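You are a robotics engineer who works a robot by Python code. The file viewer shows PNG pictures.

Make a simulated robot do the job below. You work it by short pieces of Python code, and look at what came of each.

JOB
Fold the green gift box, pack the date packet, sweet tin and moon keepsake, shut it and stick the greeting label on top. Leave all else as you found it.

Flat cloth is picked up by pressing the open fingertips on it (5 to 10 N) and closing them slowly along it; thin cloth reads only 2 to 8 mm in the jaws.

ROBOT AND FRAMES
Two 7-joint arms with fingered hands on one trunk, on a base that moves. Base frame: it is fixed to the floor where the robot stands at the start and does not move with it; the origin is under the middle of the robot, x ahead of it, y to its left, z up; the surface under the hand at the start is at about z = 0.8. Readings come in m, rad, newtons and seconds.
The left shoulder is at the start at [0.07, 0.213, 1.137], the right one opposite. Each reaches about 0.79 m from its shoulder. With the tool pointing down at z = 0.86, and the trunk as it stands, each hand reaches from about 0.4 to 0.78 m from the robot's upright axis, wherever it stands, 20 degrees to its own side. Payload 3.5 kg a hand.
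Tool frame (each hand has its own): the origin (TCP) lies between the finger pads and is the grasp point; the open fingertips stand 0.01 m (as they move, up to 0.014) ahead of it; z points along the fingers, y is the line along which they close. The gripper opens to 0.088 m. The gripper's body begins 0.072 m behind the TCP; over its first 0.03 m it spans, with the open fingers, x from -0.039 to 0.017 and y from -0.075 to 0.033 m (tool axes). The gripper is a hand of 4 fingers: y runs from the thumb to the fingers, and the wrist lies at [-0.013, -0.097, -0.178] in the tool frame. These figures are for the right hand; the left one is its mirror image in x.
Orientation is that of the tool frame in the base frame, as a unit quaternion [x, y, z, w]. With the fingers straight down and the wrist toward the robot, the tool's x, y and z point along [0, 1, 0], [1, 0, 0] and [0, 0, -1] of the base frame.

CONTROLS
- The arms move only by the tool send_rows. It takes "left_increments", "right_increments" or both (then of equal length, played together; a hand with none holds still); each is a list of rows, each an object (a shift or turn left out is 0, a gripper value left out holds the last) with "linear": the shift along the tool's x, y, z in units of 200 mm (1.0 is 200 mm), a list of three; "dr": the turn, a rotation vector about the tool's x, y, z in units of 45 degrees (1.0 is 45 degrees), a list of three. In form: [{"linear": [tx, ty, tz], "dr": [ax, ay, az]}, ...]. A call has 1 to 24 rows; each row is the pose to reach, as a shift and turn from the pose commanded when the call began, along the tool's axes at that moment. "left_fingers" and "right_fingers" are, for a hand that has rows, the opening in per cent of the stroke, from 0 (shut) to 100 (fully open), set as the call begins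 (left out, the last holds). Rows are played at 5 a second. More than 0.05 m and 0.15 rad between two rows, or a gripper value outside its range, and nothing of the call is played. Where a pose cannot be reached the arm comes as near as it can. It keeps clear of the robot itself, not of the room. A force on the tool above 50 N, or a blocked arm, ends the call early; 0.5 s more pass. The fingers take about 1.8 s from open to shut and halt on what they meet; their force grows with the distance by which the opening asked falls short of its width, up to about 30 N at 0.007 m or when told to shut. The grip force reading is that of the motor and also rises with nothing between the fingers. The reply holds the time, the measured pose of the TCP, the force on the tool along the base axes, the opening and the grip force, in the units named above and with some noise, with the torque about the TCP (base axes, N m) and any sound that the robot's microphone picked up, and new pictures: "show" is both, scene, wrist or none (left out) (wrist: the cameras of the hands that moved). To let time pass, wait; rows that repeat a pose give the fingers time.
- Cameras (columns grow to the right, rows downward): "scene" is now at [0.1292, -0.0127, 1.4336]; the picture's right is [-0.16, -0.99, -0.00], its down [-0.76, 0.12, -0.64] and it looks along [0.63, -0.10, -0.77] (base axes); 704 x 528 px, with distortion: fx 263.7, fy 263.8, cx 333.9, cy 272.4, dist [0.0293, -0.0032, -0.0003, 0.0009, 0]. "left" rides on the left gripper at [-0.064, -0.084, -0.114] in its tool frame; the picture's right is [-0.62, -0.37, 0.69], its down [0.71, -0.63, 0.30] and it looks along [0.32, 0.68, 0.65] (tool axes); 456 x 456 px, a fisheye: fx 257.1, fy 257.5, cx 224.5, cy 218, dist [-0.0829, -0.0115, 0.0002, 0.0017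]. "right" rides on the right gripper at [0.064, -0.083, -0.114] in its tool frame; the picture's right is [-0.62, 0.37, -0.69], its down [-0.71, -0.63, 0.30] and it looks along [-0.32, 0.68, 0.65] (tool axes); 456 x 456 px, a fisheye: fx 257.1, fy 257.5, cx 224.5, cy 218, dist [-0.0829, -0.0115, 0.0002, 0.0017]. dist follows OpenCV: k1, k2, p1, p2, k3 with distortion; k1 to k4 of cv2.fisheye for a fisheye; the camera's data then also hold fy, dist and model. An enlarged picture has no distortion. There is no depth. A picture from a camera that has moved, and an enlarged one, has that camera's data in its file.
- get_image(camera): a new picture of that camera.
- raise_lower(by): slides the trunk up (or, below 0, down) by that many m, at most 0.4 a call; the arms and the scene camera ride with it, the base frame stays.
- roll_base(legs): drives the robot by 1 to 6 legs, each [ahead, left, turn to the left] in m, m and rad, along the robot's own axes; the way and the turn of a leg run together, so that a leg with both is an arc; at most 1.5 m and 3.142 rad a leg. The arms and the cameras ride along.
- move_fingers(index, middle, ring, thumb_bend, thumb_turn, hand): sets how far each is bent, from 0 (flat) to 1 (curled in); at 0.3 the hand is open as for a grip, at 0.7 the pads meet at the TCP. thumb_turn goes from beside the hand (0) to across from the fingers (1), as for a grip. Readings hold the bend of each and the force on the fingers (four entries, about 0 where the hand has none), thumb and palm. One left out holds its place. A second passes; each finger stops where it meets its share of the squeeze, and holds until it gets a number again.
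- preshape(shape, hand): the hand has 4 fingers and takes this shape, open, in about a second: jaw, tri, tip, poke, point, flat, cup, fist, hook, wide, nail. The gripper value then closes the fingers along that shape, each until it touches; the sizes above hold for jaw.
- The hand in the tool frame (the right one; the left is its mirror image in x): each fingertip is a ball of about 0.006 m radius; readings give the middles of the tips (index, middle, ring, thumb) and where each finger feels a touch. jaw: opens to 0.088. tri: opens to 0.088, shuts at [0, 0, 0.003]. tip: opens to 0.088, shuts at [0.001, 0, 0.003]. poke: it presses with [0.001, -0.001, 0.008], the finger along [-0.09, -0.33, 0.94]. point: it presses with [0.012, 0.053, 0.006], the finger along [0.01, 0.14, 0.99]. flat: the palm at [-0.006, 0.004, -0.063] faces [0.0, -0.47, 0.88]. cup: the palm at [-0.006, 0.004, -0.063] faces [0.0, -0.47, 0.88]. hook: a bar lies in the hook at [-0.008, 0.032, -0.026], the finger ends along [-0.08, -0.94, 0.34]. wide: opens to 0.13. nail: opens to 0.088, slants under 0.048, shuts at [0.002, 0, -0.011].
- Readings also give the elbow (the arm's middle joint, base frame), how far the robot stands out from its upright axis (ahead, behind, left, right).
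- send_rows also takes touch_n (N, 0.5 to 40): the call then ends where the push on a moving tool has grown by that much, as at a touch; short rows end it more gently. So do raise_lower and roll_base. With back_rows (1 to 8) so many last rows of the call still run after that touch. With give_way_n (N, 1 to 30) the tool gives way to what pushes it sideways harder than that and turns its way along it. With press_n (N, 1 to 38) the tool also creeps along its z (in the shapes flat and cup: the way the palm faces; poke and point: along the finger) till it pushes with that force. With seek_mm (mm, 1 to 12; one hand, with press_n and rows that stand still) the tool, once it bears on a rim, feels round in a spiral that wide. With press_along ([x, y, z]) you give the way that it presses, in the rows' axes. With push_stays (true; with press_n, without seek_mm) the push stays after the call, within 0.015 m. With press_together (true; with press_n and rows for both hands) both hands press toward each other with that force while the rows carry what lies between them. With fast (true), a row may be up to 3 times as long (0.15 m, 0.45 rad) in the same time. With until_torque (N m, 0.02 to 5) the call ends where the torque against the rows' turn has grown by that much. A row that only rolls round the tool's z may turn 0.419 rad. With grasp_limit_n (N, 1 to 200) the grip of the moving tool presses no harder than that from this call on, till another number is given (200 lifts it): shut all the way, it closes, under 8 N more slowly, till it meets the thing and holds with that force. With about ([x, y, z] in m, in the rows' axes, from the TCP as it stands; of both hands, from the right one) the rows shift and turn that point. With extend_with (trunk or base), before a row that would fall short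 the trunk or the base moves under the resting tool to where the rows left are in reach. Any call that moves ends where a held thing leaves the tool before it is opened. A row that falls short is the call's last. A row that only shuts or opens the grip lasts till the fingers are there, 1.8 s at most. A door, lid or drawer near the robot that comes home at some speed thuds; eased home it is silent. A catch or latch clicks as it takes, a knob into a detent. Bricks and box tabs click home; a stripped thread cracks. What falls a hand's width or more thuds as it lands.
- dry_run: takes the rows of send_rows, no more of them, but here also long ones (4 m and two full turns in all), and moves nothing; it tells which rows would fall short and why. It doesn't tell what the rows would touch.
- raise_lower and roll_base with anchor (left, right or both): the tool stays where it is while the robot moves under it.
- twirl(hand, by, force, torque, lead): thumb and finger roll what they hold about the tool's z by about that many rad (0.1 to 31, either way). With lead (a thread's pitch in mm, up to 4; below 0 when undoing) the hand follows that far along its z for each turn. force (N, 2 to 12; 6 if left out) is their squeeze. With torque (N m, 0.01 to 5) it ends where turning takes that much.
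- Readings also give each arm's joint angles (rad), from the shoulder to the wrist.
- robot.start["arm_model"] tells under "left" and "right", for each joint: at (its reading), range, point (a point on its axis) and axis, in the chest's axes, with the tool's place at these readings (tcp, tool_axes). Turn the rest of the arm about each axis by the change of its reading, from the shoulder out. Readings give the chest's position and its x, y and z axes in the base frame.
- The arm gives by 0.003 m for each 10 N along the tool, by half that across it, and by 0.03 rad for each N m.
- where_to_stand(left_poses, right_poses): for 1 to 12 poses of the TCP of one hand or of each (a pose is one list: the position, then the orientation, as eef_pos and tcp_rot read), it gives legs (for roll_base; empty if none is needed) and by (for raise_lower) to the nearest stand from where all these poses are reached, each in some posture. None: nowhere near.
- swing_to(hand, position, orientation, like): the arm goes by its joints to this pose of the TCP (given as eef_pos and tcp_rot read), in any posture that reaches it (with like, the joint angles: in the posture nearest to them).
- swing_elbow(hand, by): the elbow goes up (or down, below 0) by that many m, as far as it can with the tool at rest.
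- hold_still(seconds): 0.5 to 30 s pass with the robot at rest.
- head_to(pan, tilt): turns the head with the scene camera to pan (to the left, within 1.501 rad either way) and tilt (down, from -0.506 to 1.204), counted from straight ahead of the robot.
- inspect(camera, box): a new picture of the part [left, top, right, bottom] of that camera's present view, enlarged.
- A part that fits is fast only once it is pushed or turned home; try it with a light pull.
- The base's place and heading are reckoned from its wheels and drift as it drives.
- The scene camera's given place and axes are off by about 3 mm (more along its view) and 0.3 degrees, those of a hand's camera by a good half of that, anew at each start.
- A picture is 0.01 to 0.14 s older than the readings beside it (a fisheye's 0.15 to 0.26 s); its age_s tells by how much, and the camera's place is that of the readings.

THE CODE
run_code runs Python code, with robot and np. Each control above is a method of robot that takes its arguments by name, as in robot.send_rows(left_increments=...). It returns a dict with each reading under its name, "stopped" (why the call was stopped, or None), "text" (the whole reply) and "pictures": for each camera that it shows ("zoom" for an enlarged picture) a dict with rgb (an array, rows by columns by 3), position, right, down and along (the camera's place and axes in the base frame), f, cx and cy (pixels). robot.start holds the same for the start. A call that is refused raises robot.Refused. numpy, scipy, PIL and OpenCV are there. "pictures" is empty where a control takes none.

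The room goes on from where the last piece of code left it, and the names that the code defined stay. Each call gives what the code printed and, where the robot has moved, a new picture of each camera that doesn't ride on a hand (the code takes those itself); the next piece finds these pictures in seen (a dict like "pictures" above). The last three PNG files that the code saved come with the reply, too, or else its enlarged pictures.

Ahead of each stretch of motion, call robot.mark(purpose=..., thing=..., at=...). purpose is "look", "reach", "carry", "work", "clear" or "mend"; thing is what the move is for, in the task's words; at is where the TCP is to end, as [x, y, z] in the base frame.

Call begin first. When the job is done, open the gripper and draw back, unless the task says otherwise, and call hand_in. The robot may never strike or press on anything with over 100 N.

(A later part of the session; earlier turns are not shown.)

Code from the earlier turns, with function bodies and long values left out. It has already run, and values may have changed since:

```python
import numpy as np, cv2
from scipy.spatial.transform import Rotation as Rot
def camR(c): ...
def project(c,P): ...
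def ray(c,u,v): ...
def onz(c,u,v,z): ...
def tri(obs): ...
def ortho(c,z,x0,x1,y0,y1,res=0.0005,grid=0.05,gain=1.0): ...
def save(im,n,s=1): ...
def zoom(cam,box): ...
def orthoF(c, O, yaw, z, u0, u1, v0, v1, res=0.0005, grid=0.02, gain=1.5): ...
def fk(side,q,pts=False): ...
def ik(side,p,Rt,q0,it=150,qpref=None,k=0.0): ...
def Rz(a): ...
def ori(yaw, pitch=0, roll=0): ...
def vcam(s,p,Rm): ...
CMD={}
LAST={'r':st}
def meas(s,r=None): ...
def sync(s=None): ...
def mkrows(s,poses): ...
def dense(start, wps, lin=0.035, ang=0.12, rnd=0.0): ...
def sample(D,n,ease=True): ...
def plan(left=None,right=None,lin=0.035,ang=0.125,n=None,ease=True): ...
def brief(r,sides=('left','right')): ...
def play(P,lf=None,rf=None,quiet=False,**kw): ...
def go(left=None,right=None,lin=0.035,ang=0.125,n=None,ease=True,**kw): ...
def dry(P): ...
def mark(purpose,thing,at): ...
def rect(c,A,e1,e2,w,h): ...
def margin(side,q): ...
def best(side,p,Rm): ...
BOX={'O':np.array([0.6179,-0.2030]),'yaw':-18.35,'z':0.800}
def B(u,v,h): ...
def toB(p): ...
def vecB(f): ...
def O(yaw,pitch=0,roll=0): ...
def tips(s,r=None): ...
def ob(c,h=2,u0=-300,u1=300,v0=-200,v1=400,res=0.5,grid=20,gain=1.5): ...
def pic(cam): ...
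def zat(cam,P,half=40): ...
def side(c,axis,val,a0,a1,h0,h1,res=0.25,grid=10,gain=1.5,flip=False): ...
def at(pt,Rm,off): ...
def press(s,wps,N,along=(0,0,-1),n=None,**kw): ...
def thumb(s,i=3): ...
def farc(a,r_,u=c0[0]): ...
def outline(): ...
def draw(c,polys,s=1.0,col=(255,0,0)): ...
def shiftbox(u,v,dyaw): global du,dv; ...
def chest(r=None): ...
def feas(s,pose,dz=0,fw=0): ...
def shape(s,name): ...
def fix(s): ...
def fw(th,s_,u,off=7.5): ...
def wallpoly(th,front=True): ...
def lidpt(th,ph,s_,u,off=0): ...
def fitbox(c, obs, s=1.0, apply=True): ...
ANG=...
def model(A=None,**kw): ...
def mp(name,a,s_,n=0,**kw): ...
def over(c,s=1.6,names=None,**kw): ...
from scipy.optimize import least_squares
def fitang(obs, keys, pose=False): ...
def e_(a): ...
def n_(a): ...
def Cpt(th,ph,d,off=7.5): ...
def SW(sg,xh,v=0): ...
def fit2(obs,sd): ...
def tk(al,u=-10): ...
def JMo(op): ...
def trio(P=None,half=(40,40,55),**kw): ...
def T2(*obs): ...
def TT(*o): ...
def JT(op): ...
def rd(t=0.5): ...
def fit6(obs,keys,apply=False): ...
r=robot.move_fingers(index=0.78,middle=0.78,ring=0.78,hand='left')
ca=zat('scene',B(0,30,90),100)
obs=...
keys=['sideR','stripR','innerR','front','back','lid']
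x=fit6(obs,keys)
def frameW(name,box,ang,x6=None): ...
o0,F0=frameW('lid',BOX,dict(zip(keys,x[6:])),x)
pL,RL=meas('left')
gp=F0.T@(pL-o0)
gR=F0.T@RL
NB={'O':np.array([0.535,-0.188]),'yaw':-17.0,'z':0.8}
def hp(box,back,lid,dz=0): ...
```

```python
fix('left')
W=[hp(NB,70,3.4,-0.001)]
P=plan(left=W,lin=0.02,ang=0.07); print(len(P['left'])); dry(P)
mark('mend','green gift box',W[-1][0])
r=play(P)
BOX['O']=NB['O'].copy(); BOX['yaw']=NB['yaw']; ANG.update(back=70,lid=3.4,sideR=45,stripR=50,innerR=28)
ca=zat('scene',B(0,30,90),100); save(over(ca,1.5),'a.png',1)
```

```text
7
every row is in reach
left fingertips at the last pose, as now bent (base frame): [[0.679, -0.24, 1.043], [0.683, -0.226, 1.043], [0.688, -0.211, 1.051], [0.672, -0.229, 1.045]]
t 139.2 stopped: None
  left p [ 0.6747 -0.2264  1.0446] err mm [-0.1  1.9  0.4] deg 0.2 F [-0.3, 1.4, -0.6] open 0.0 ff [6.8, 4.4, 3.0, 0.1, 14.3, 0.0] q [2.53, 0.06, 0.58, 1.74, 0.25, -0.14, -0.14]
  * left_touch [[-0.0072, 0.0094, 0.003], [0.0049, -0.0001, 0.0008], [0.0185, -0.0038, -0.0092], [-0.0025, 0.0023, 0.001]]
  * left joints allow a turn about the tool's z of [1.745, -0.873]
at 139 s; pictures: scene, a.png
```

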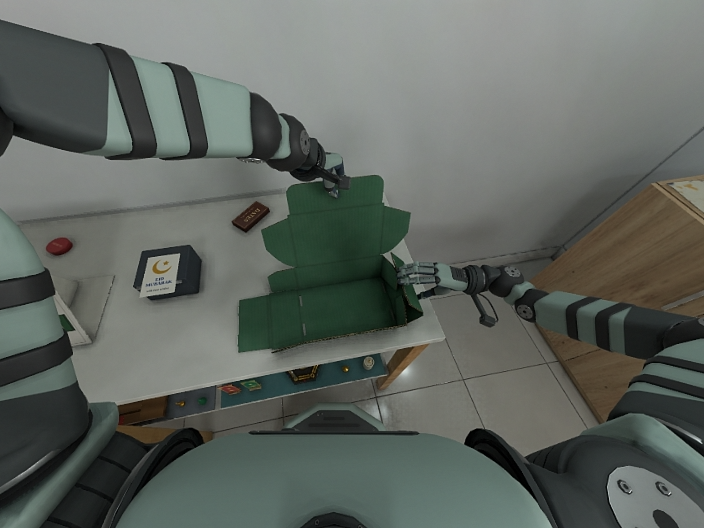

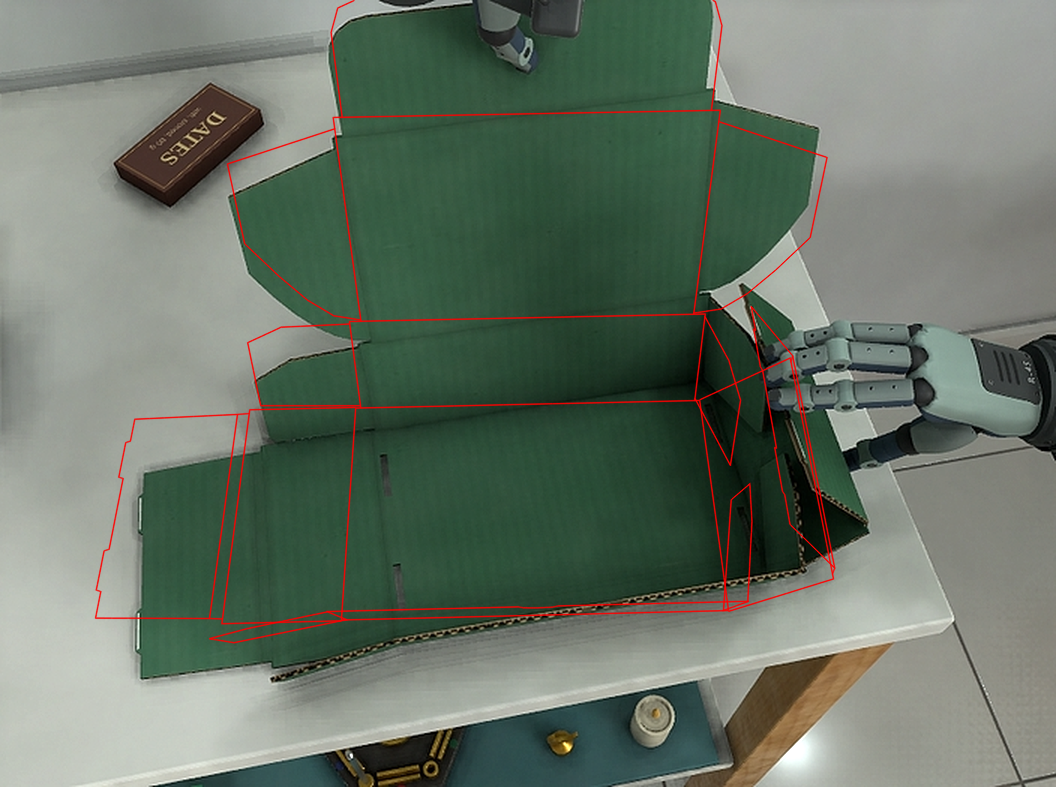

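```python
obs=[(ca,1.5,385,475,'base',112,39),(ca,1.5,399,586,'base',112,-39),(ca,1.5,712,420,'base',-112,39),(ca,1.5,746,526,'base',-112,-39),
     (ca,1.5,817,490,'innerR',-70,70),(ca,1.5,866,523,'innerR',-72,0),(ca,1.5,868,534,'sideR',-75.5,73),(ca,1.5,742,284,'innerR',70,70),
     (ca,1.5,803,571,'front',-115.5,73),(ca,1.5,709,293,'back',-115.5,73),(ca,1.5,357,343,'back',115.5,73),(ca,1.5,713,89,'lid',-108,145),(ca,1.5,332,137,'lid',108,145),
     (ca,1.5,144,473,'innerL',70,70),(ca,1.5,141,678,'innerL',-70,70),(ca,1.5,272,667,'sideL',-75.5,73),(ca,1.5,260,447,'sideL',75.5,73)]
x=fit6(obs,keys)
r=rd(); brief(r)
save(pic('right')['rgb'],'c.png',2); save(zat('scene',B(-150,20,90),45)['rgb'],'a.png',1.5)
```

```text
shift [-20.5   1.3  -0.3] rot [ 0.6 -0.  -8.7] {'sideR': np.float64(49.8), 'stripR': np.float64(62.0), 'innerR': np.float64(16.3), 'front': np.float64(73.3), 'back': np.float64(70.4), 'lid': np.float64(1.7)} res [0.1, -0.1, -0.1, 0.1, -0.2, 2.0, -1.0, 1.1, -0.0, 0.7, 0.0, -0.3, 0.8, -1.1, -0.2, -1.0, 0.2, -0.0, -0.4, -0.4, 0.5, 0.6, -0.3, -0.2, -0.5, 0.4, -0.5, -1.5, -0.1, 1.4, 0.8, -0.5, 0.8, -1.2]
corners [[108.0, 57.0, 2.0], [86.0, -91.0, 0.0], [-149.0, -55.0, 0.0], [-127.0, 93.0, 2.0]]
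t 139.7 stopped: None
  left p [ 0.6744 -0.2266  1.0447] err mm [-0.4  1.7  0.5] deg 0.2 F [-0.3, 0.2, 0.0] open 0.0 ff [6.8, 4.5, 3.1, 0.1, 14.3, 0.0] q [2.53, 0.06, 0.58, 1.74, 0.25, -0.14, -0.14]
  right p [ 0.4865 -0.3438  0.8956] err mm [ 2.1 -1.1  0.3] deg 0.1 F [0.1, -0.6, -0.1] open 0.0881 ff [0.0, 0.0, 0.1, 0.0, 0.1, 0.0] q [1.38, 1.12, 0.94, 1.61, -0.67, -1.06, -1.75]
  * left_mean force [-0.18, -0.2, -0.04]
  * left_touch [[-0.0078, 0.0081, 0.0021], [0.0063, 0.0009, 0.0016], [0.0174, -0.0041, -0.0099], [-0.0023, 0.0014, -0.0001]]
  * right_mean force [0.11, 0.12, 0.07]
at 140 s; pictures: scene, c.png, a.png
```

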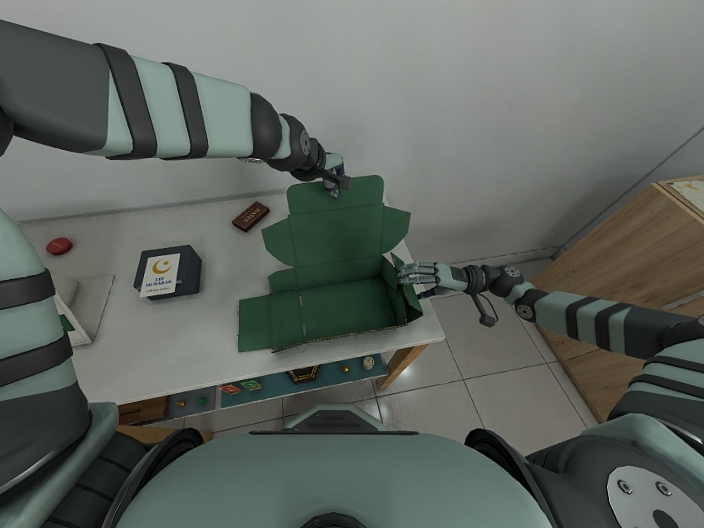

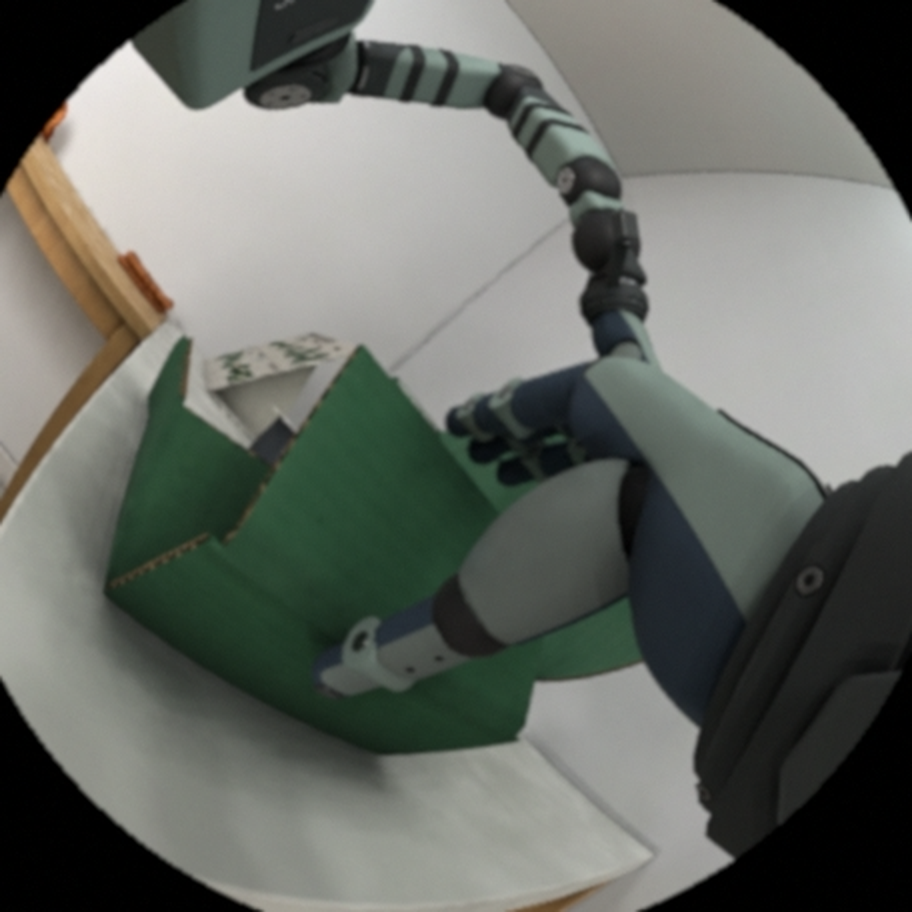

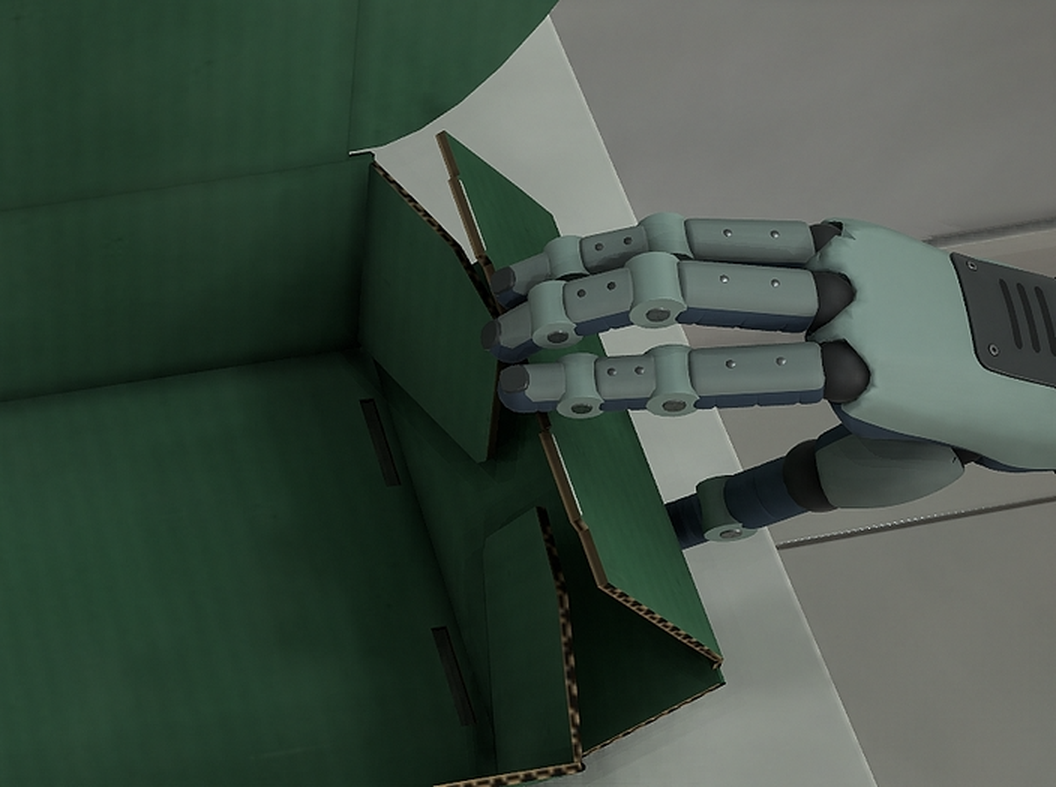

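```python
fitang(obs,keys,pose=True)
o0,F0=frameW('lid',BOX,{})
pL,RL=meas('left'); gp=F0.T@(pL-o0); gR=F0.T@RL; print(gp*1000)
fix('left')
def hp2(back,lid,lag):
    p,_=hp(BOX,back,lid); _,Rm=hp(BOX,back,lid-lag); return (p,Rm)
b0,l0=ANG['back'],ANG['lid']
W=[hp2(b0+(86-b0)*t,l0+(9-l0)*t,8*t) for t in (0.25,0.5,0.75,1)]
print([toB(w[0]).round() for w in W],toB(pL).round(), feas('left',W[-1]))
P=plan(left=W,n=12); dry(P)
mark('work','green gift box: back wall',W[-1][0])
W0=[(CMD['left'][0]+np.array([0,0,-0.001]),CMD['left'][1])]
P={'left':[W0[0]]*2+[(p+np.array([0,0,-0.001]),Rm) for p,Rm in P['left']]}
r=play(P,press_n=4,press_along=(CMD['left'][1].T@np.array([0,0,-1.])).tolist(),push_stays=True)
print(toB(meas('left')[0]))
ANG.update(back=86,lid=9)
ca=zat('scene',B(0,30,90),100); save(over(ca,1.5),'a.png',1); save(pic('right')['rgb'],'c.png',2)
```

```text
{'sideR': 49.0, 'stripR': 67.7, 'innerR': 11.3, 'front': 72.8, 'back': 70.3, 'lid': 2.3} pose [-20.48   0.86   8.6 ] res mm [0.1, 0.1, -0.2, 0.0, -0.1, 2.5, -0.8, 1.3, -0.1, -0.1, -0.0, -0.4, 1.6, -1.4, -0.4, -0.9, 0.4, -0.1, -0.5, -0.2, 0.6, 0.5, -0.5, 0.1, -0.3, 0.3, -0.3, -1.3, -0.7, 1.1, 0.3, -0.7, 0.9, -0.8]
{'O': array([ 0.52983285, -0.2078389 ]), 'yaw': np.float64(-8.401188940216386), 'z': 0.8}
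[  2.56199413 180.28926008  -8.13724257]
[array([  3., 124., 250.]), array([  3., 101., 253.]), array([  3.,  79., 254.]), array([  3.,  56., 253.])] [  3. 146. 245.] (0.36, [2.35, 0.29, 1.23, 2.16, 1.01, 0.38, -0.07], [317.0, -74.0, 534.0])
every row is in reach
left fingertips at the last pose, as now bent (base frame): [[0.591, -0.226, 1.054], [0.593, -0.211, 1.053], [0.596, -0.196, 1.062], [0.582, -0.217, 1.053]]
t 142.9 stopped: None
  left p [ 0.5853 -0.2142  1.0533] err mm [-0.6 -0.7  1.1] deg 0.6 F [0.6, 0.9, 7.9] open 0.0 ff [6.8, 6.0, 2.9, 0.0, 14.6, 0.0] q [2.79, -0.02, 0.72, 2.2, 0.4, 0.3, 0.11]
  * left_still pressing with 4
  * left_touch [[-0.0077, 0.0093, 0.0025], [0.0057, 0.0004, 0.0012], [0.0184, -0.005, -0.0066], [-0.0018, 0.003, -0.0011]]
  * left joints allow a turn about the tool's z of [2.967, -0.698]
[  1.81110655  55.80133315 253.3       ]
at 143 s; pictures: scene, a.png, c.png
```

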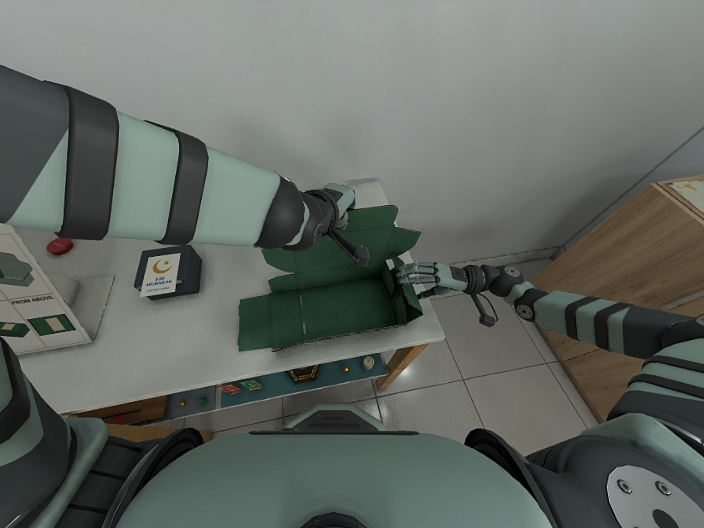

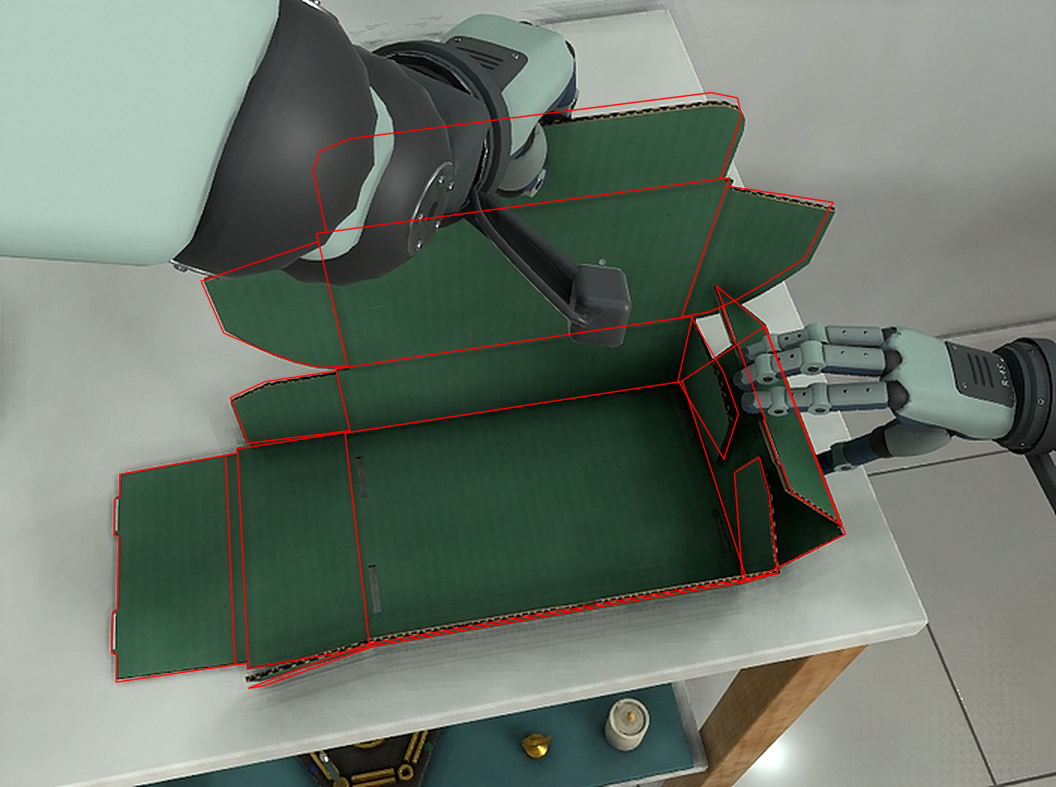

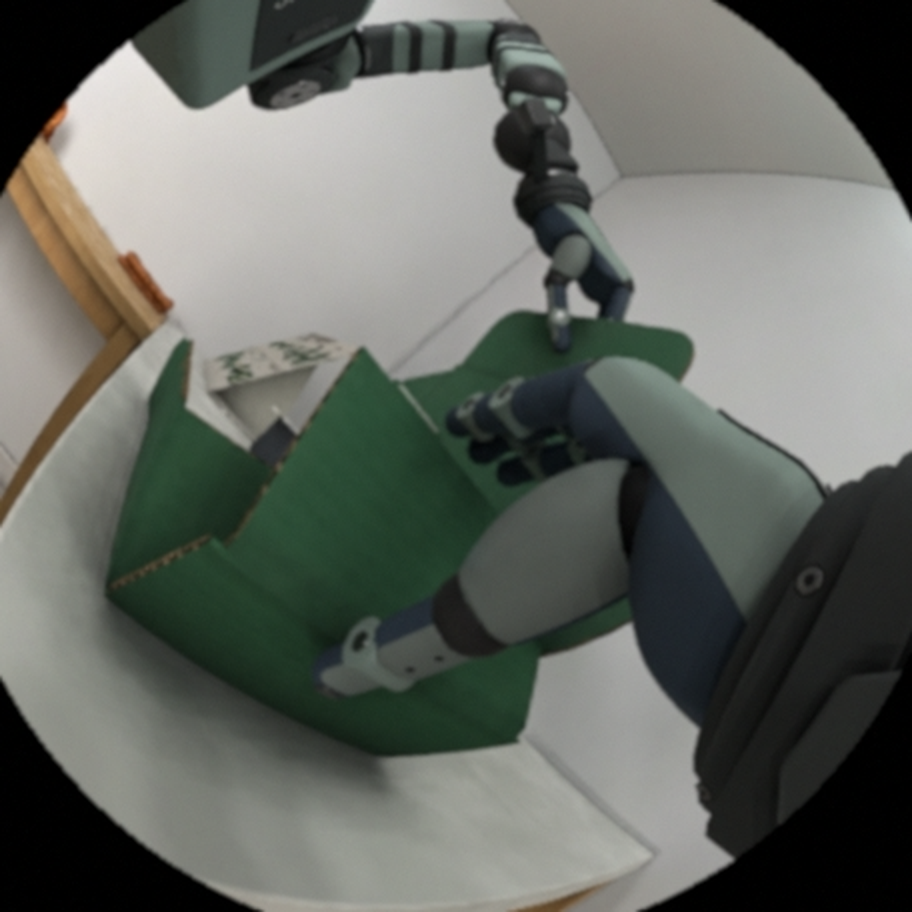

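```python
print(tips('right'))
fix('right'); Rr=O(89,55); off=JT(0.088)
W=[at(SW(-1,(61,51),-24),O(85,55),off)]+[at(SW(-1,xh,-9),Rr,off) for xh in [(52,51),(37,52),(26.7,53),(17,55),(13,55)]]
P=plan(right=W,lin=0.012); print(len(P['right'])); dry(P)
mark('work','green gift box: right wall',W[-1][0])
r=play(P); brief(r,['left']); print(tips('right'))
ANG.update(sideR=84,stripR=45,innerR=35)
ca=zat('scene',B(-90,0,70),55); save(over(ca,1.5),'a.png',1); cb=zat('left',B(-110,0,60),80); save(over(cb,2),'b.png',1);  cc=zat('right',B(-110,-30,70),120); save(over(cc,2),'c.png',1)
```

```text
[[-110.2  -22.1  135.4]
 [-111.6   -8.9  134.8]
 [-117.6    4.5  136.6]
 [-168.3  -29.    54.1]]
7
every row is in reach
right fingertips at the last pose, as now bent (base frame): [[0.506, -0.28, 0.935], [0.52, -0.281, 0.936], [0.533, -0.286, 0.937], [0.501, -0.338, 0.855]]
t 144.8 stopped: None
  right p [ 0.5068 -0.3114  0.8971] err mm [ 1.  -1.1 -0.2] deg 0.3 F [-0.4, -0.6, 0.3] open 0.0881 ff [0.0, 0.0, 0.0, 0.0, 1.1, 0.0] q [1.35, 0.93, 1.0, 1.47, -0.7, -1.18, -1.65]
  * left_still pressing with 4
  * left_touch [[-0.0077, 0.0079, 0.0037], [0.0054, 0.0004, 0.0009], [0.0161, -0.0049, -0.0077], [-0.0019, 0.0034, 0.0001]]
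  * right_touch [None, None, None, [0.0001, -0.0474, 0.0056]]
  * right joints allow a turn about the tool's z of [5.585, -1.571]
t 144.8 stopped: None
  left p [ 0.5848 -0.214   1.0537] err mm [-0.5  0.2  0.4] deg 0.3 F [0.3, 0.6, 4.4] open 0.0 ff [6.5, 5.5, 3.0, 0.0, 14.5, 0.0] q [2.79, -0.02, 0.72, 2.2, 0.4, 0.29, 0.11]
  * left_still pressing with 4
  * left_touch [[-0.0077, 0.0079, 0.0037], [0.0054, 0.0004, 0.0009], [0.0161, -0.0049, -0.0077], [-0.0019, 0.0034, 0.0001]]
  * right_touch [None, None, None, [0.0001, -0.0474, 0.0056]]
  * right joints allow a turn about the tool's z of [5.585, -1.571]
[[ -75.9  -11.8  136.7]
 [ -74.8    1.5  136.1]
 [ -78.2   15.7  137.9]
 [-134.8   -7.8   55. ]]
at 145 s; pictures: scene, a.png, b.png, c.png
```

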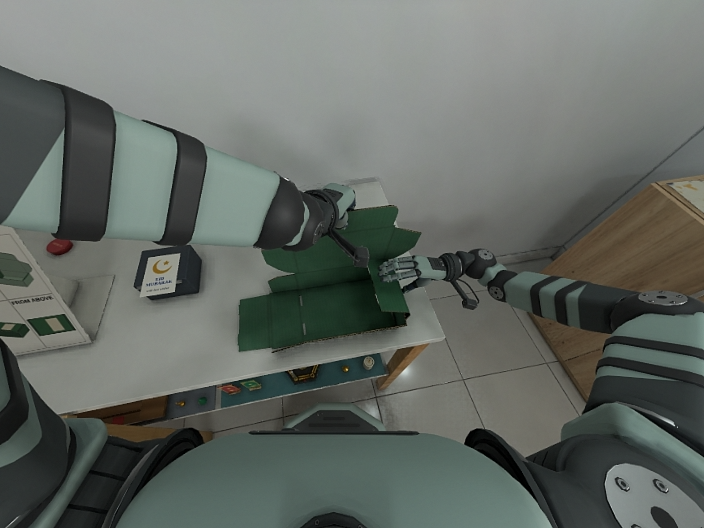

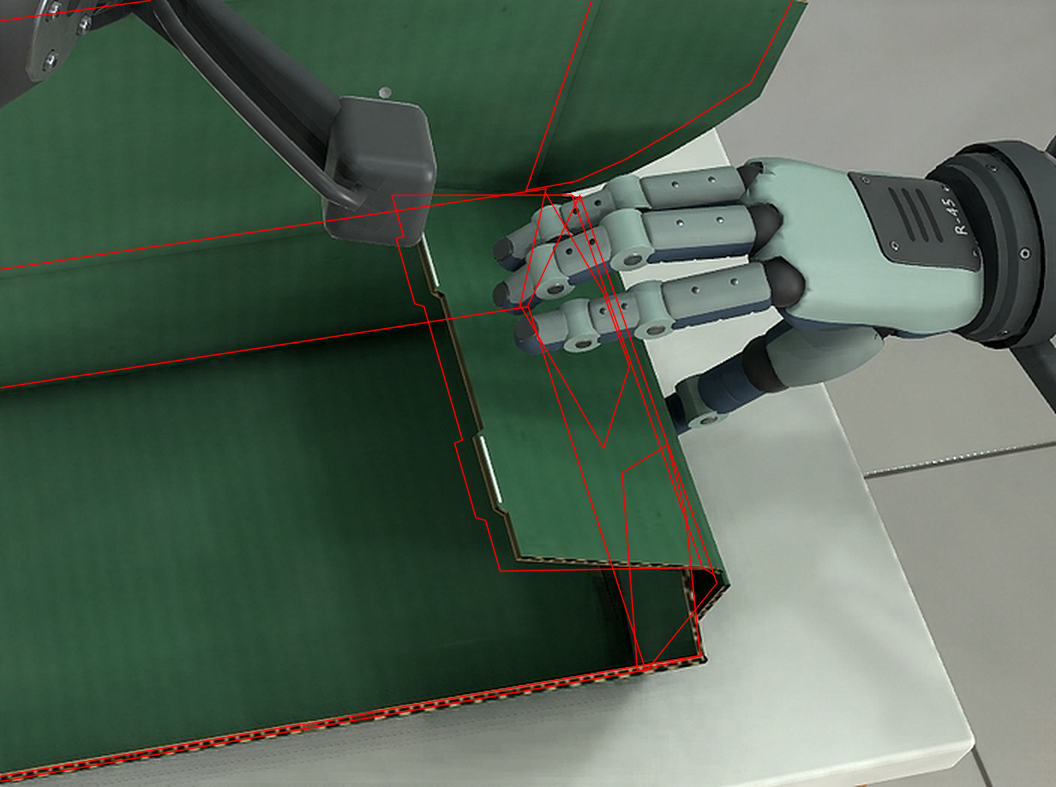

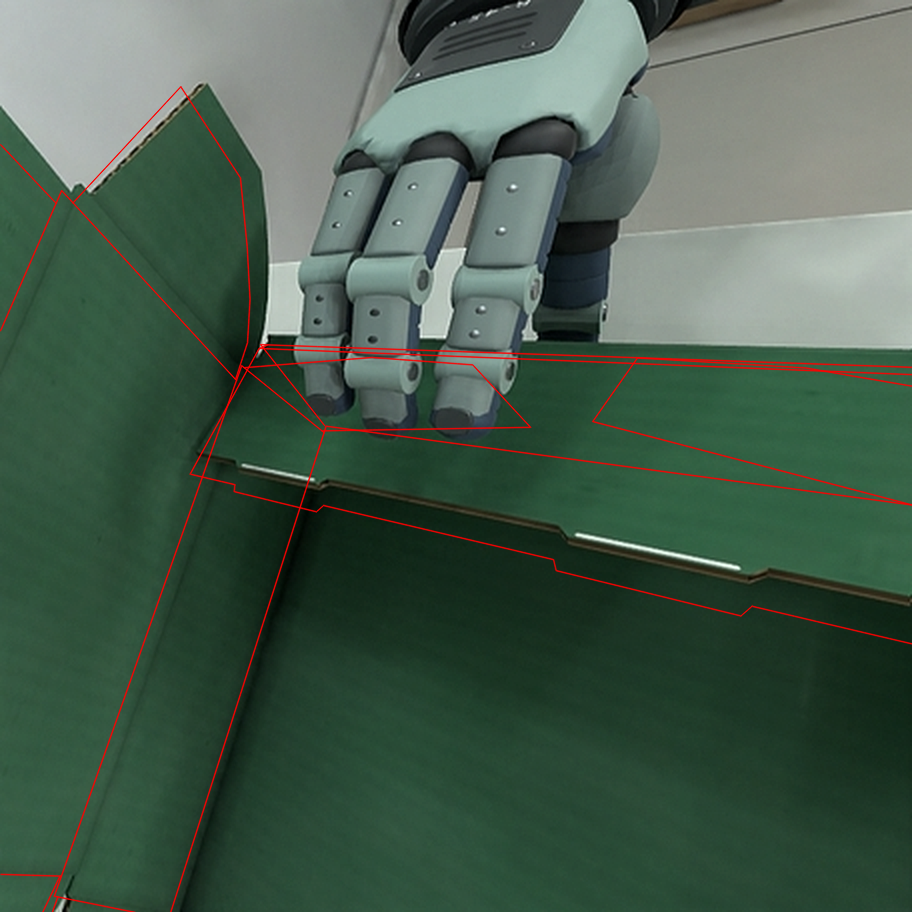

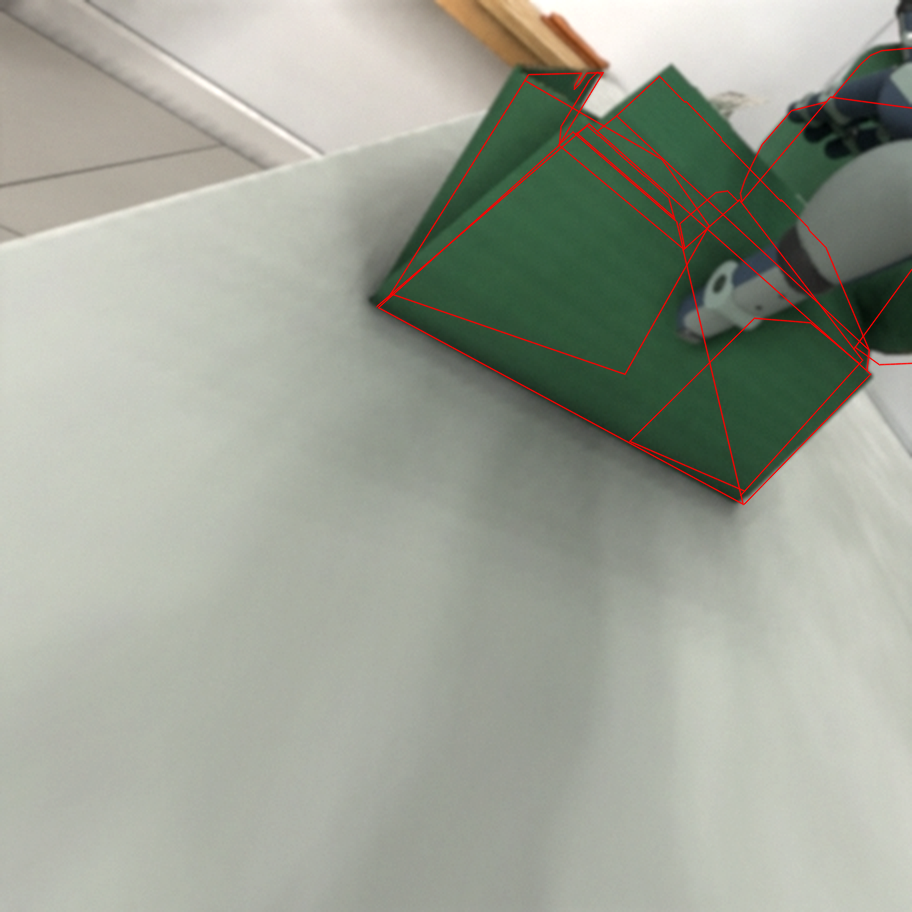

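```python
def rollrows(sg,steps,v=-9,yaw=89):
    # steps: (thumb xh, pitch, opening)
    out=[]
    for xh,p_,op in steps:
        o=JT(op); 
        out.append(at(SW(sg,xh,v),O(-sg*yaw if sg>0 else yaw,p_),o))
    return out
steps=[((13.3,55),52,0.080),((13.3,55),48,0.070),((13.3,55),44,0.062),((13,54.5),40,0.060),((12.8,54),36,0.060),((12.5,53),32,0.060),((12.3,52),29,0.060)]
P={'right':rollrows(-1,steps)}; dry(P)
mark('work','green gift box: right inner wall',P['right'][-1][0])
r=play(P,rf=68,grasp_limit_n=20); print(tips('right'),r['right_bend'])
ANG.update(sideR=82,stripR=52,innerR=48)
ca=zat('scene',B(-90,0,70),55); save(over(ca,1.5),'a.png',1); cb=zat('left',B(-110,-10,60),100); save(over(cb,2),'b.png',1);  cc=zat('right',B(-110,-30,70),120); save(cc['rgb'],'c.png',2)
```

```text
every row is in reach
right fingertips at the last pose, as now bent (base frame): [[0.509, -0.262, 0.892], [0.523, -0.263, 0.892], [0.536, -0.267, 0.895], [0.499, -0.35, 0.845]]
t 146.7 stopped: None
  right p [ 0.5075 -0.3057  0.8736] err mm [1.  0.4 2.3] deg 0.6 F [1.0, 1.2, 6.8] open 0.0623 ff [2.8, 3.1, 1.0, 0.0, 1.1, 0.1] q [1.89, 0.8, 0.49, 1.71, -0.36, -0.85, -1.9]
  * left_still pressing with 4
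  * left_touch [[-0.0071, 0.0094, 0.0028], [0.006, 0.0004, 0.0007], [0.0161, -0.0058, -0.0074], [-0.0025, 0.0026, 0.0006]]
  * right_touch [[0.0057, 0.0346, 0.0069], [-0.0077, 0.0392, 0.01], [-0.027, 0.0319, 0.0067], [0.0, -0.0298, 0.0064]]
  * right joints allow a turn about the tool's z of [5.76, -1.92]
[[ -67.1  -12.4   88.3]
 [ -64.7    1.2   90.2]
 [ -72.4   16.    89.8]
 [-128.8   -8.1   53.3]] [0.43, 0.4, 0.47, 0.42, 0.99]
at 147 s; pictures: scene, a.png, b.png, c.png
```

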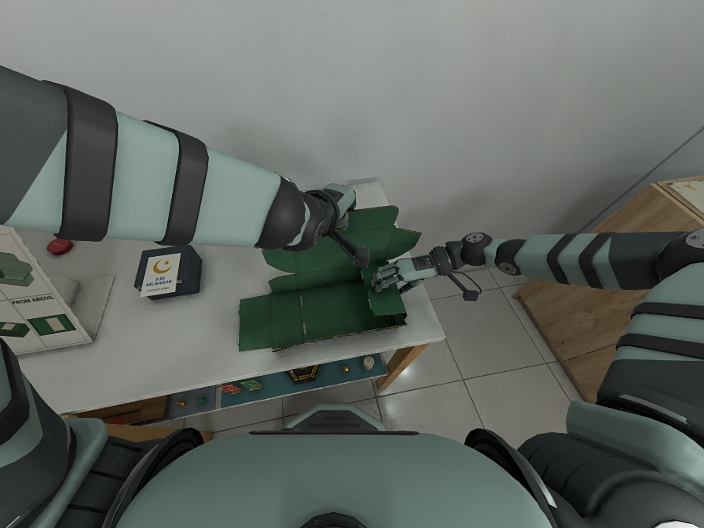

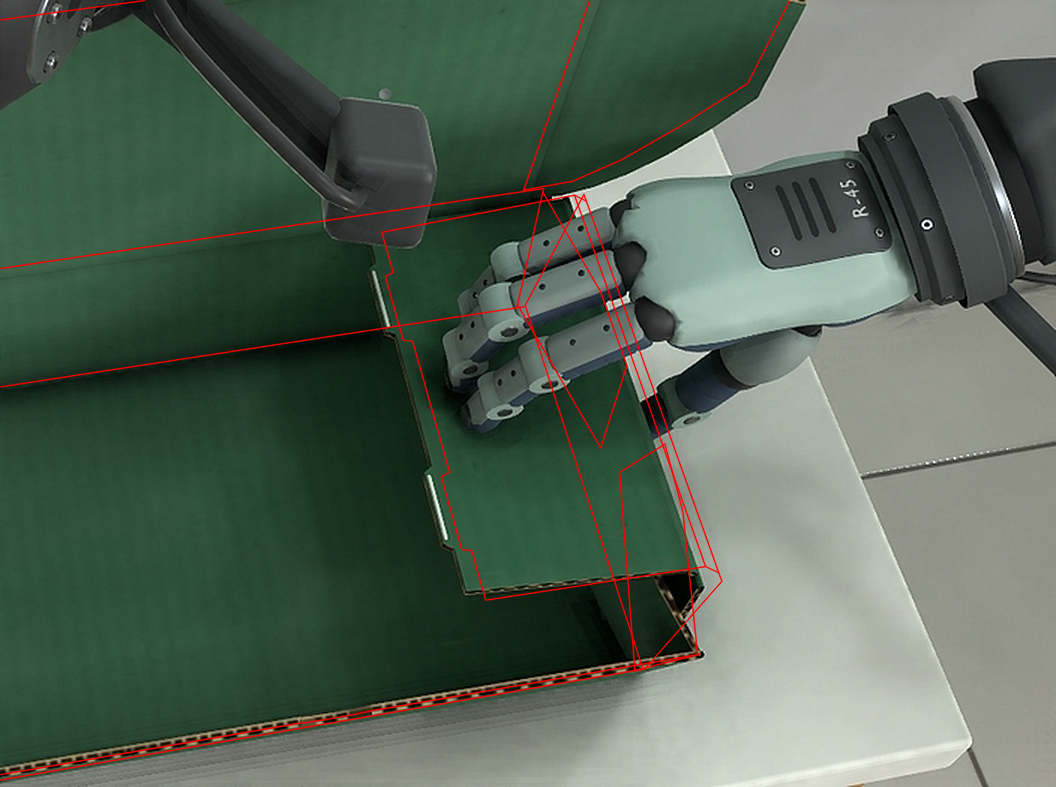

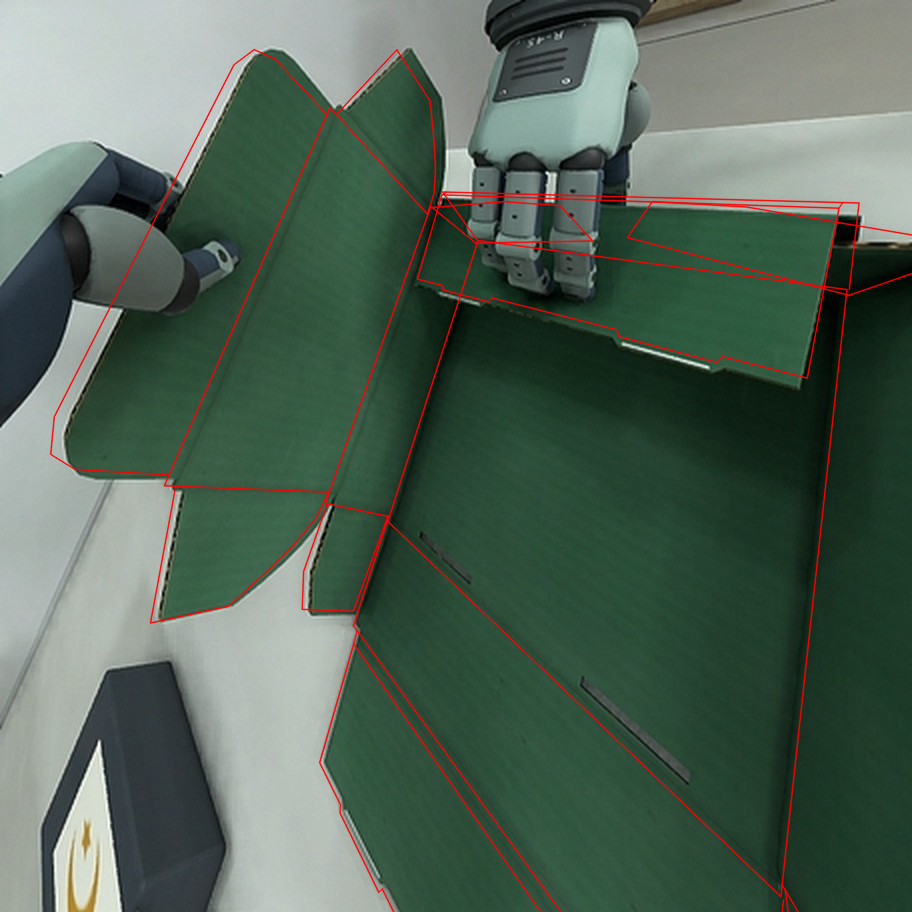

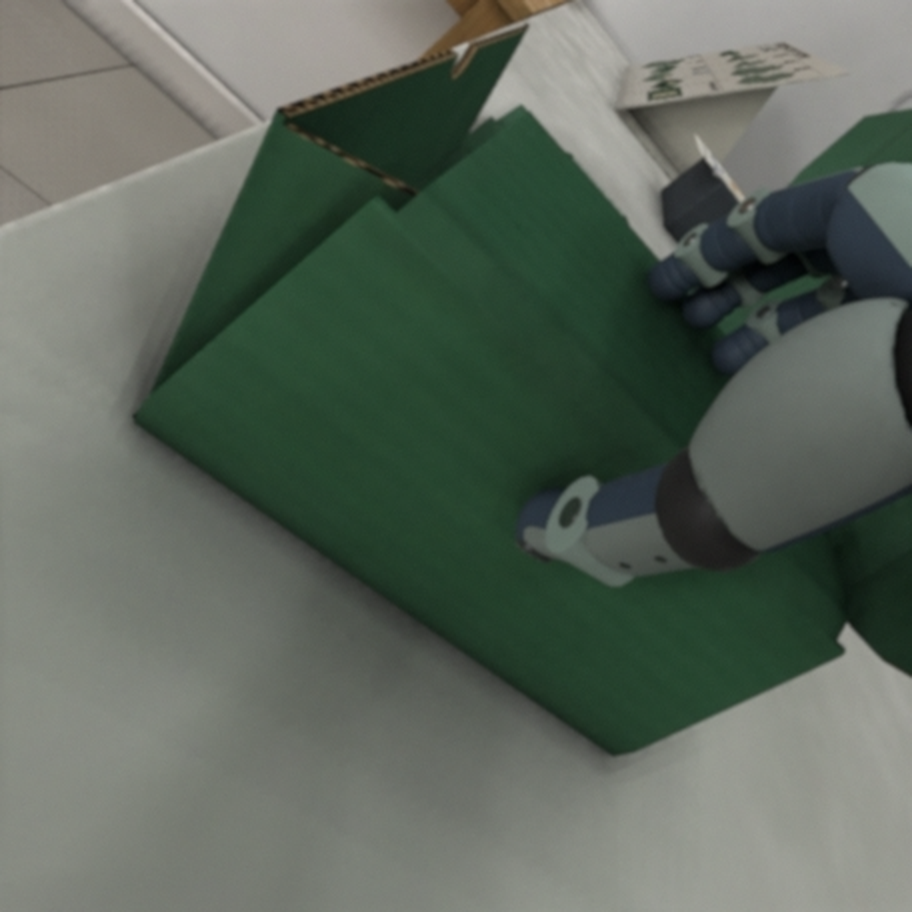

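```python
c1=zat('scene',B(-110,-70,60),22); save(over(c1,1.5,names=['front','eFR','sideR','innerR']),'a.png',1); save(c1['rgb'],'b.png',1.5)
c3=zat('right',B(-115,-75,70),55); save(c3['rgb'],'c.png',2)
```

```text
at 147 s; pictures: a.png, b.png, c.png
```

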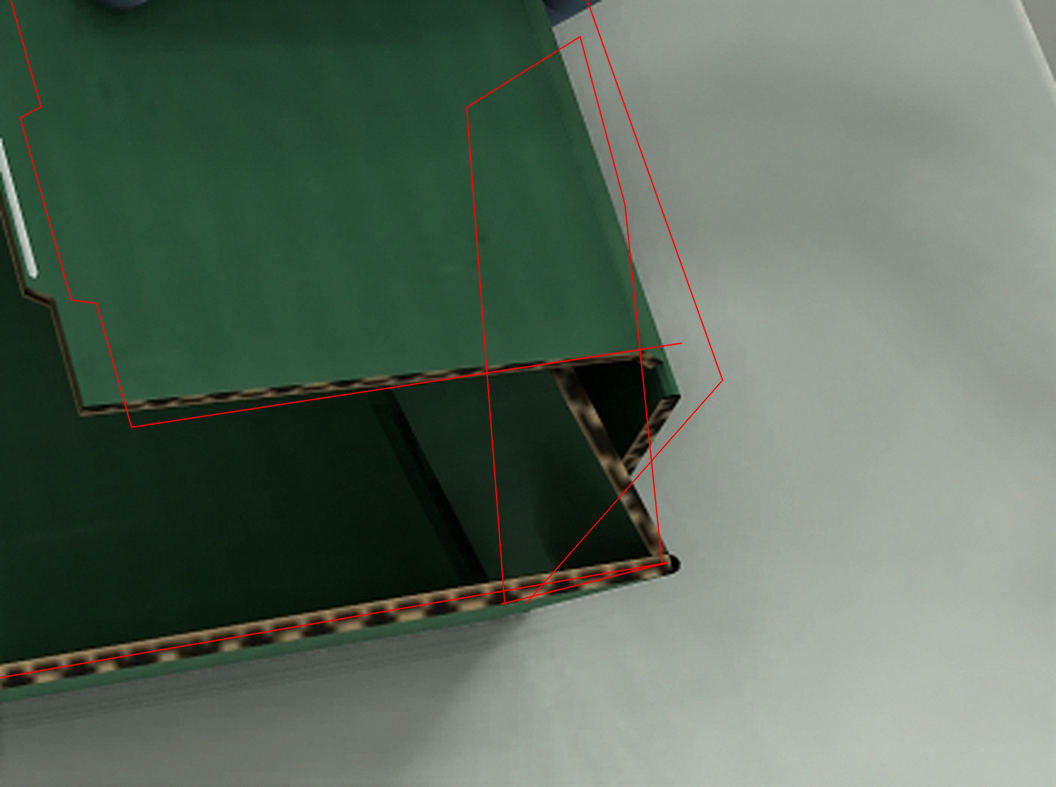

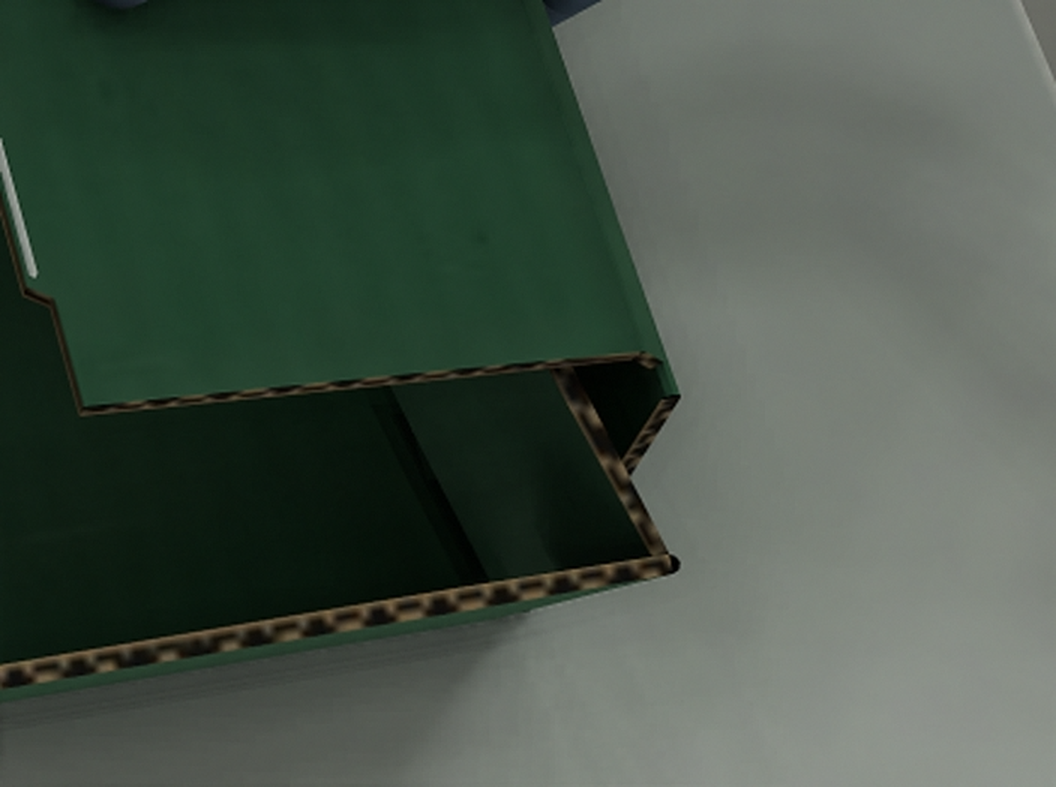

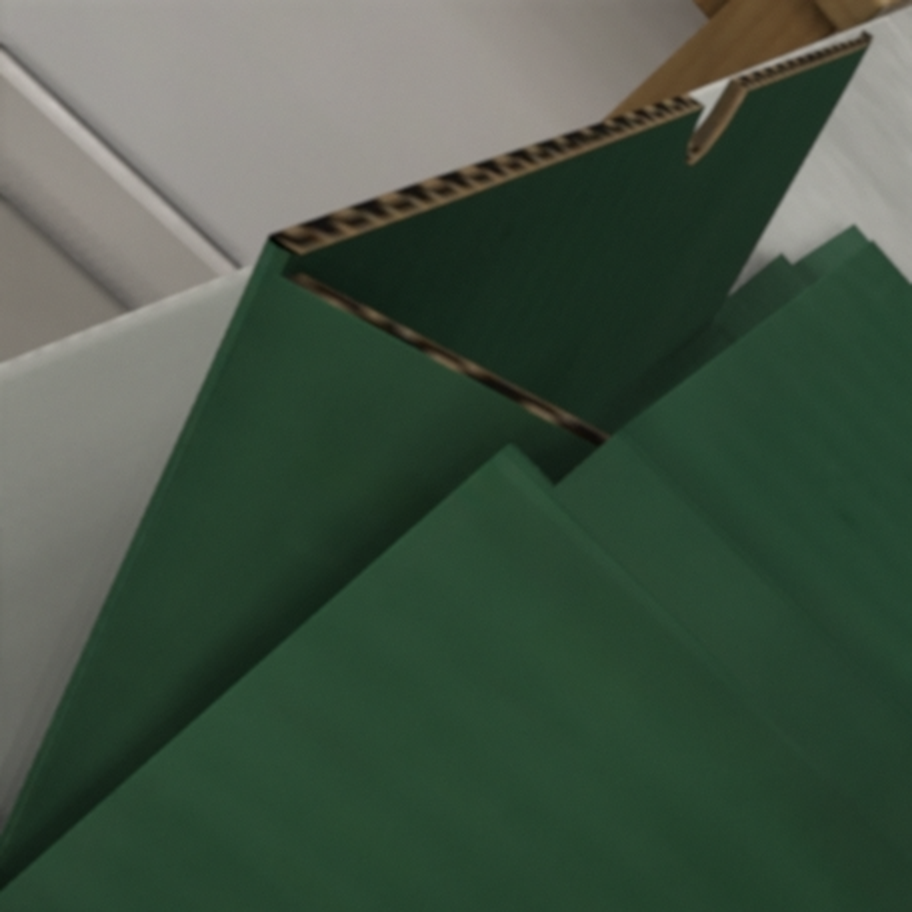

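```python
obs=[(c1,1.5,83,410,'innerR',-70,70),(c1,1.5,645,357,'innerR',-72,0),(c1,1.5,673,398,'sideR',-75.5,73),(c1,1.5,670,563,'front',-115.5,73),
     (c3,2,510,446,'sideR',-75.5,73),(c3,2,278,240,'front',-115.5,73),(c3,2,855,228,'innerR',-70,70)]
fitang(obs,['sideR','stripR','innerR','front'])
for psi in (90,95,100,105,110):
    F_=lambda s_:mp('eFR',71-2.5*s_/45,s_,eFR=psi)
    print(psi,[( (project(c1,B(*F_(s_)))+.5)*1.5).round().tolist() for s_ in (0,20,30,45)],F_(45).round(1))
print(mp('innerR',0,0),mp('innerR',0,70),mp('sideR',0,73))
```

```text
{'sideR': 87.2, 'stripR': 42.9, 'innerR': 47.1, 'front': 71.5} pose [] res mm [0.9, 0.4, -1.2, -1.2, -0.0, -1.5, -0.0, 1.7, 2.4, 2.9, 1.5, 0.2, 2.6, 3.0]
90 [[665.0, 577.0], [626.0, 417.0], [606.0, 338.0], [577.0, 220.0]] [-115.5  -54.1   80.7]
95 [[665.0, 577.0], [612.0, 420.0], [586.0, 342.0], [548.0, 227.0]] [-111.6  -54.2   80.7]
100 [[665.0, 577.0], [599.0, 424.0], [567.0, 348.0], [519.0, 236.0]] [-107.7  -54.7   80.5]
105 [[665.0, 577.0], [587.0, 429.0], [548.0, 356.0], [491.0, 247.0]] [-103.9  -55.5   80.3]
110 [[665.0, 577.0], [575.0, 435.0], [531.0, 365.0], [465.0, 261.0]] [-100.1  -56.6   79.9]
[-117.41304416    0.           80.53221923] [-47.49661454   0.          83.95170312] [-122.5660332     0.           74.41284803]
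at 147 s; pictures: none, as the robot has not moved
```

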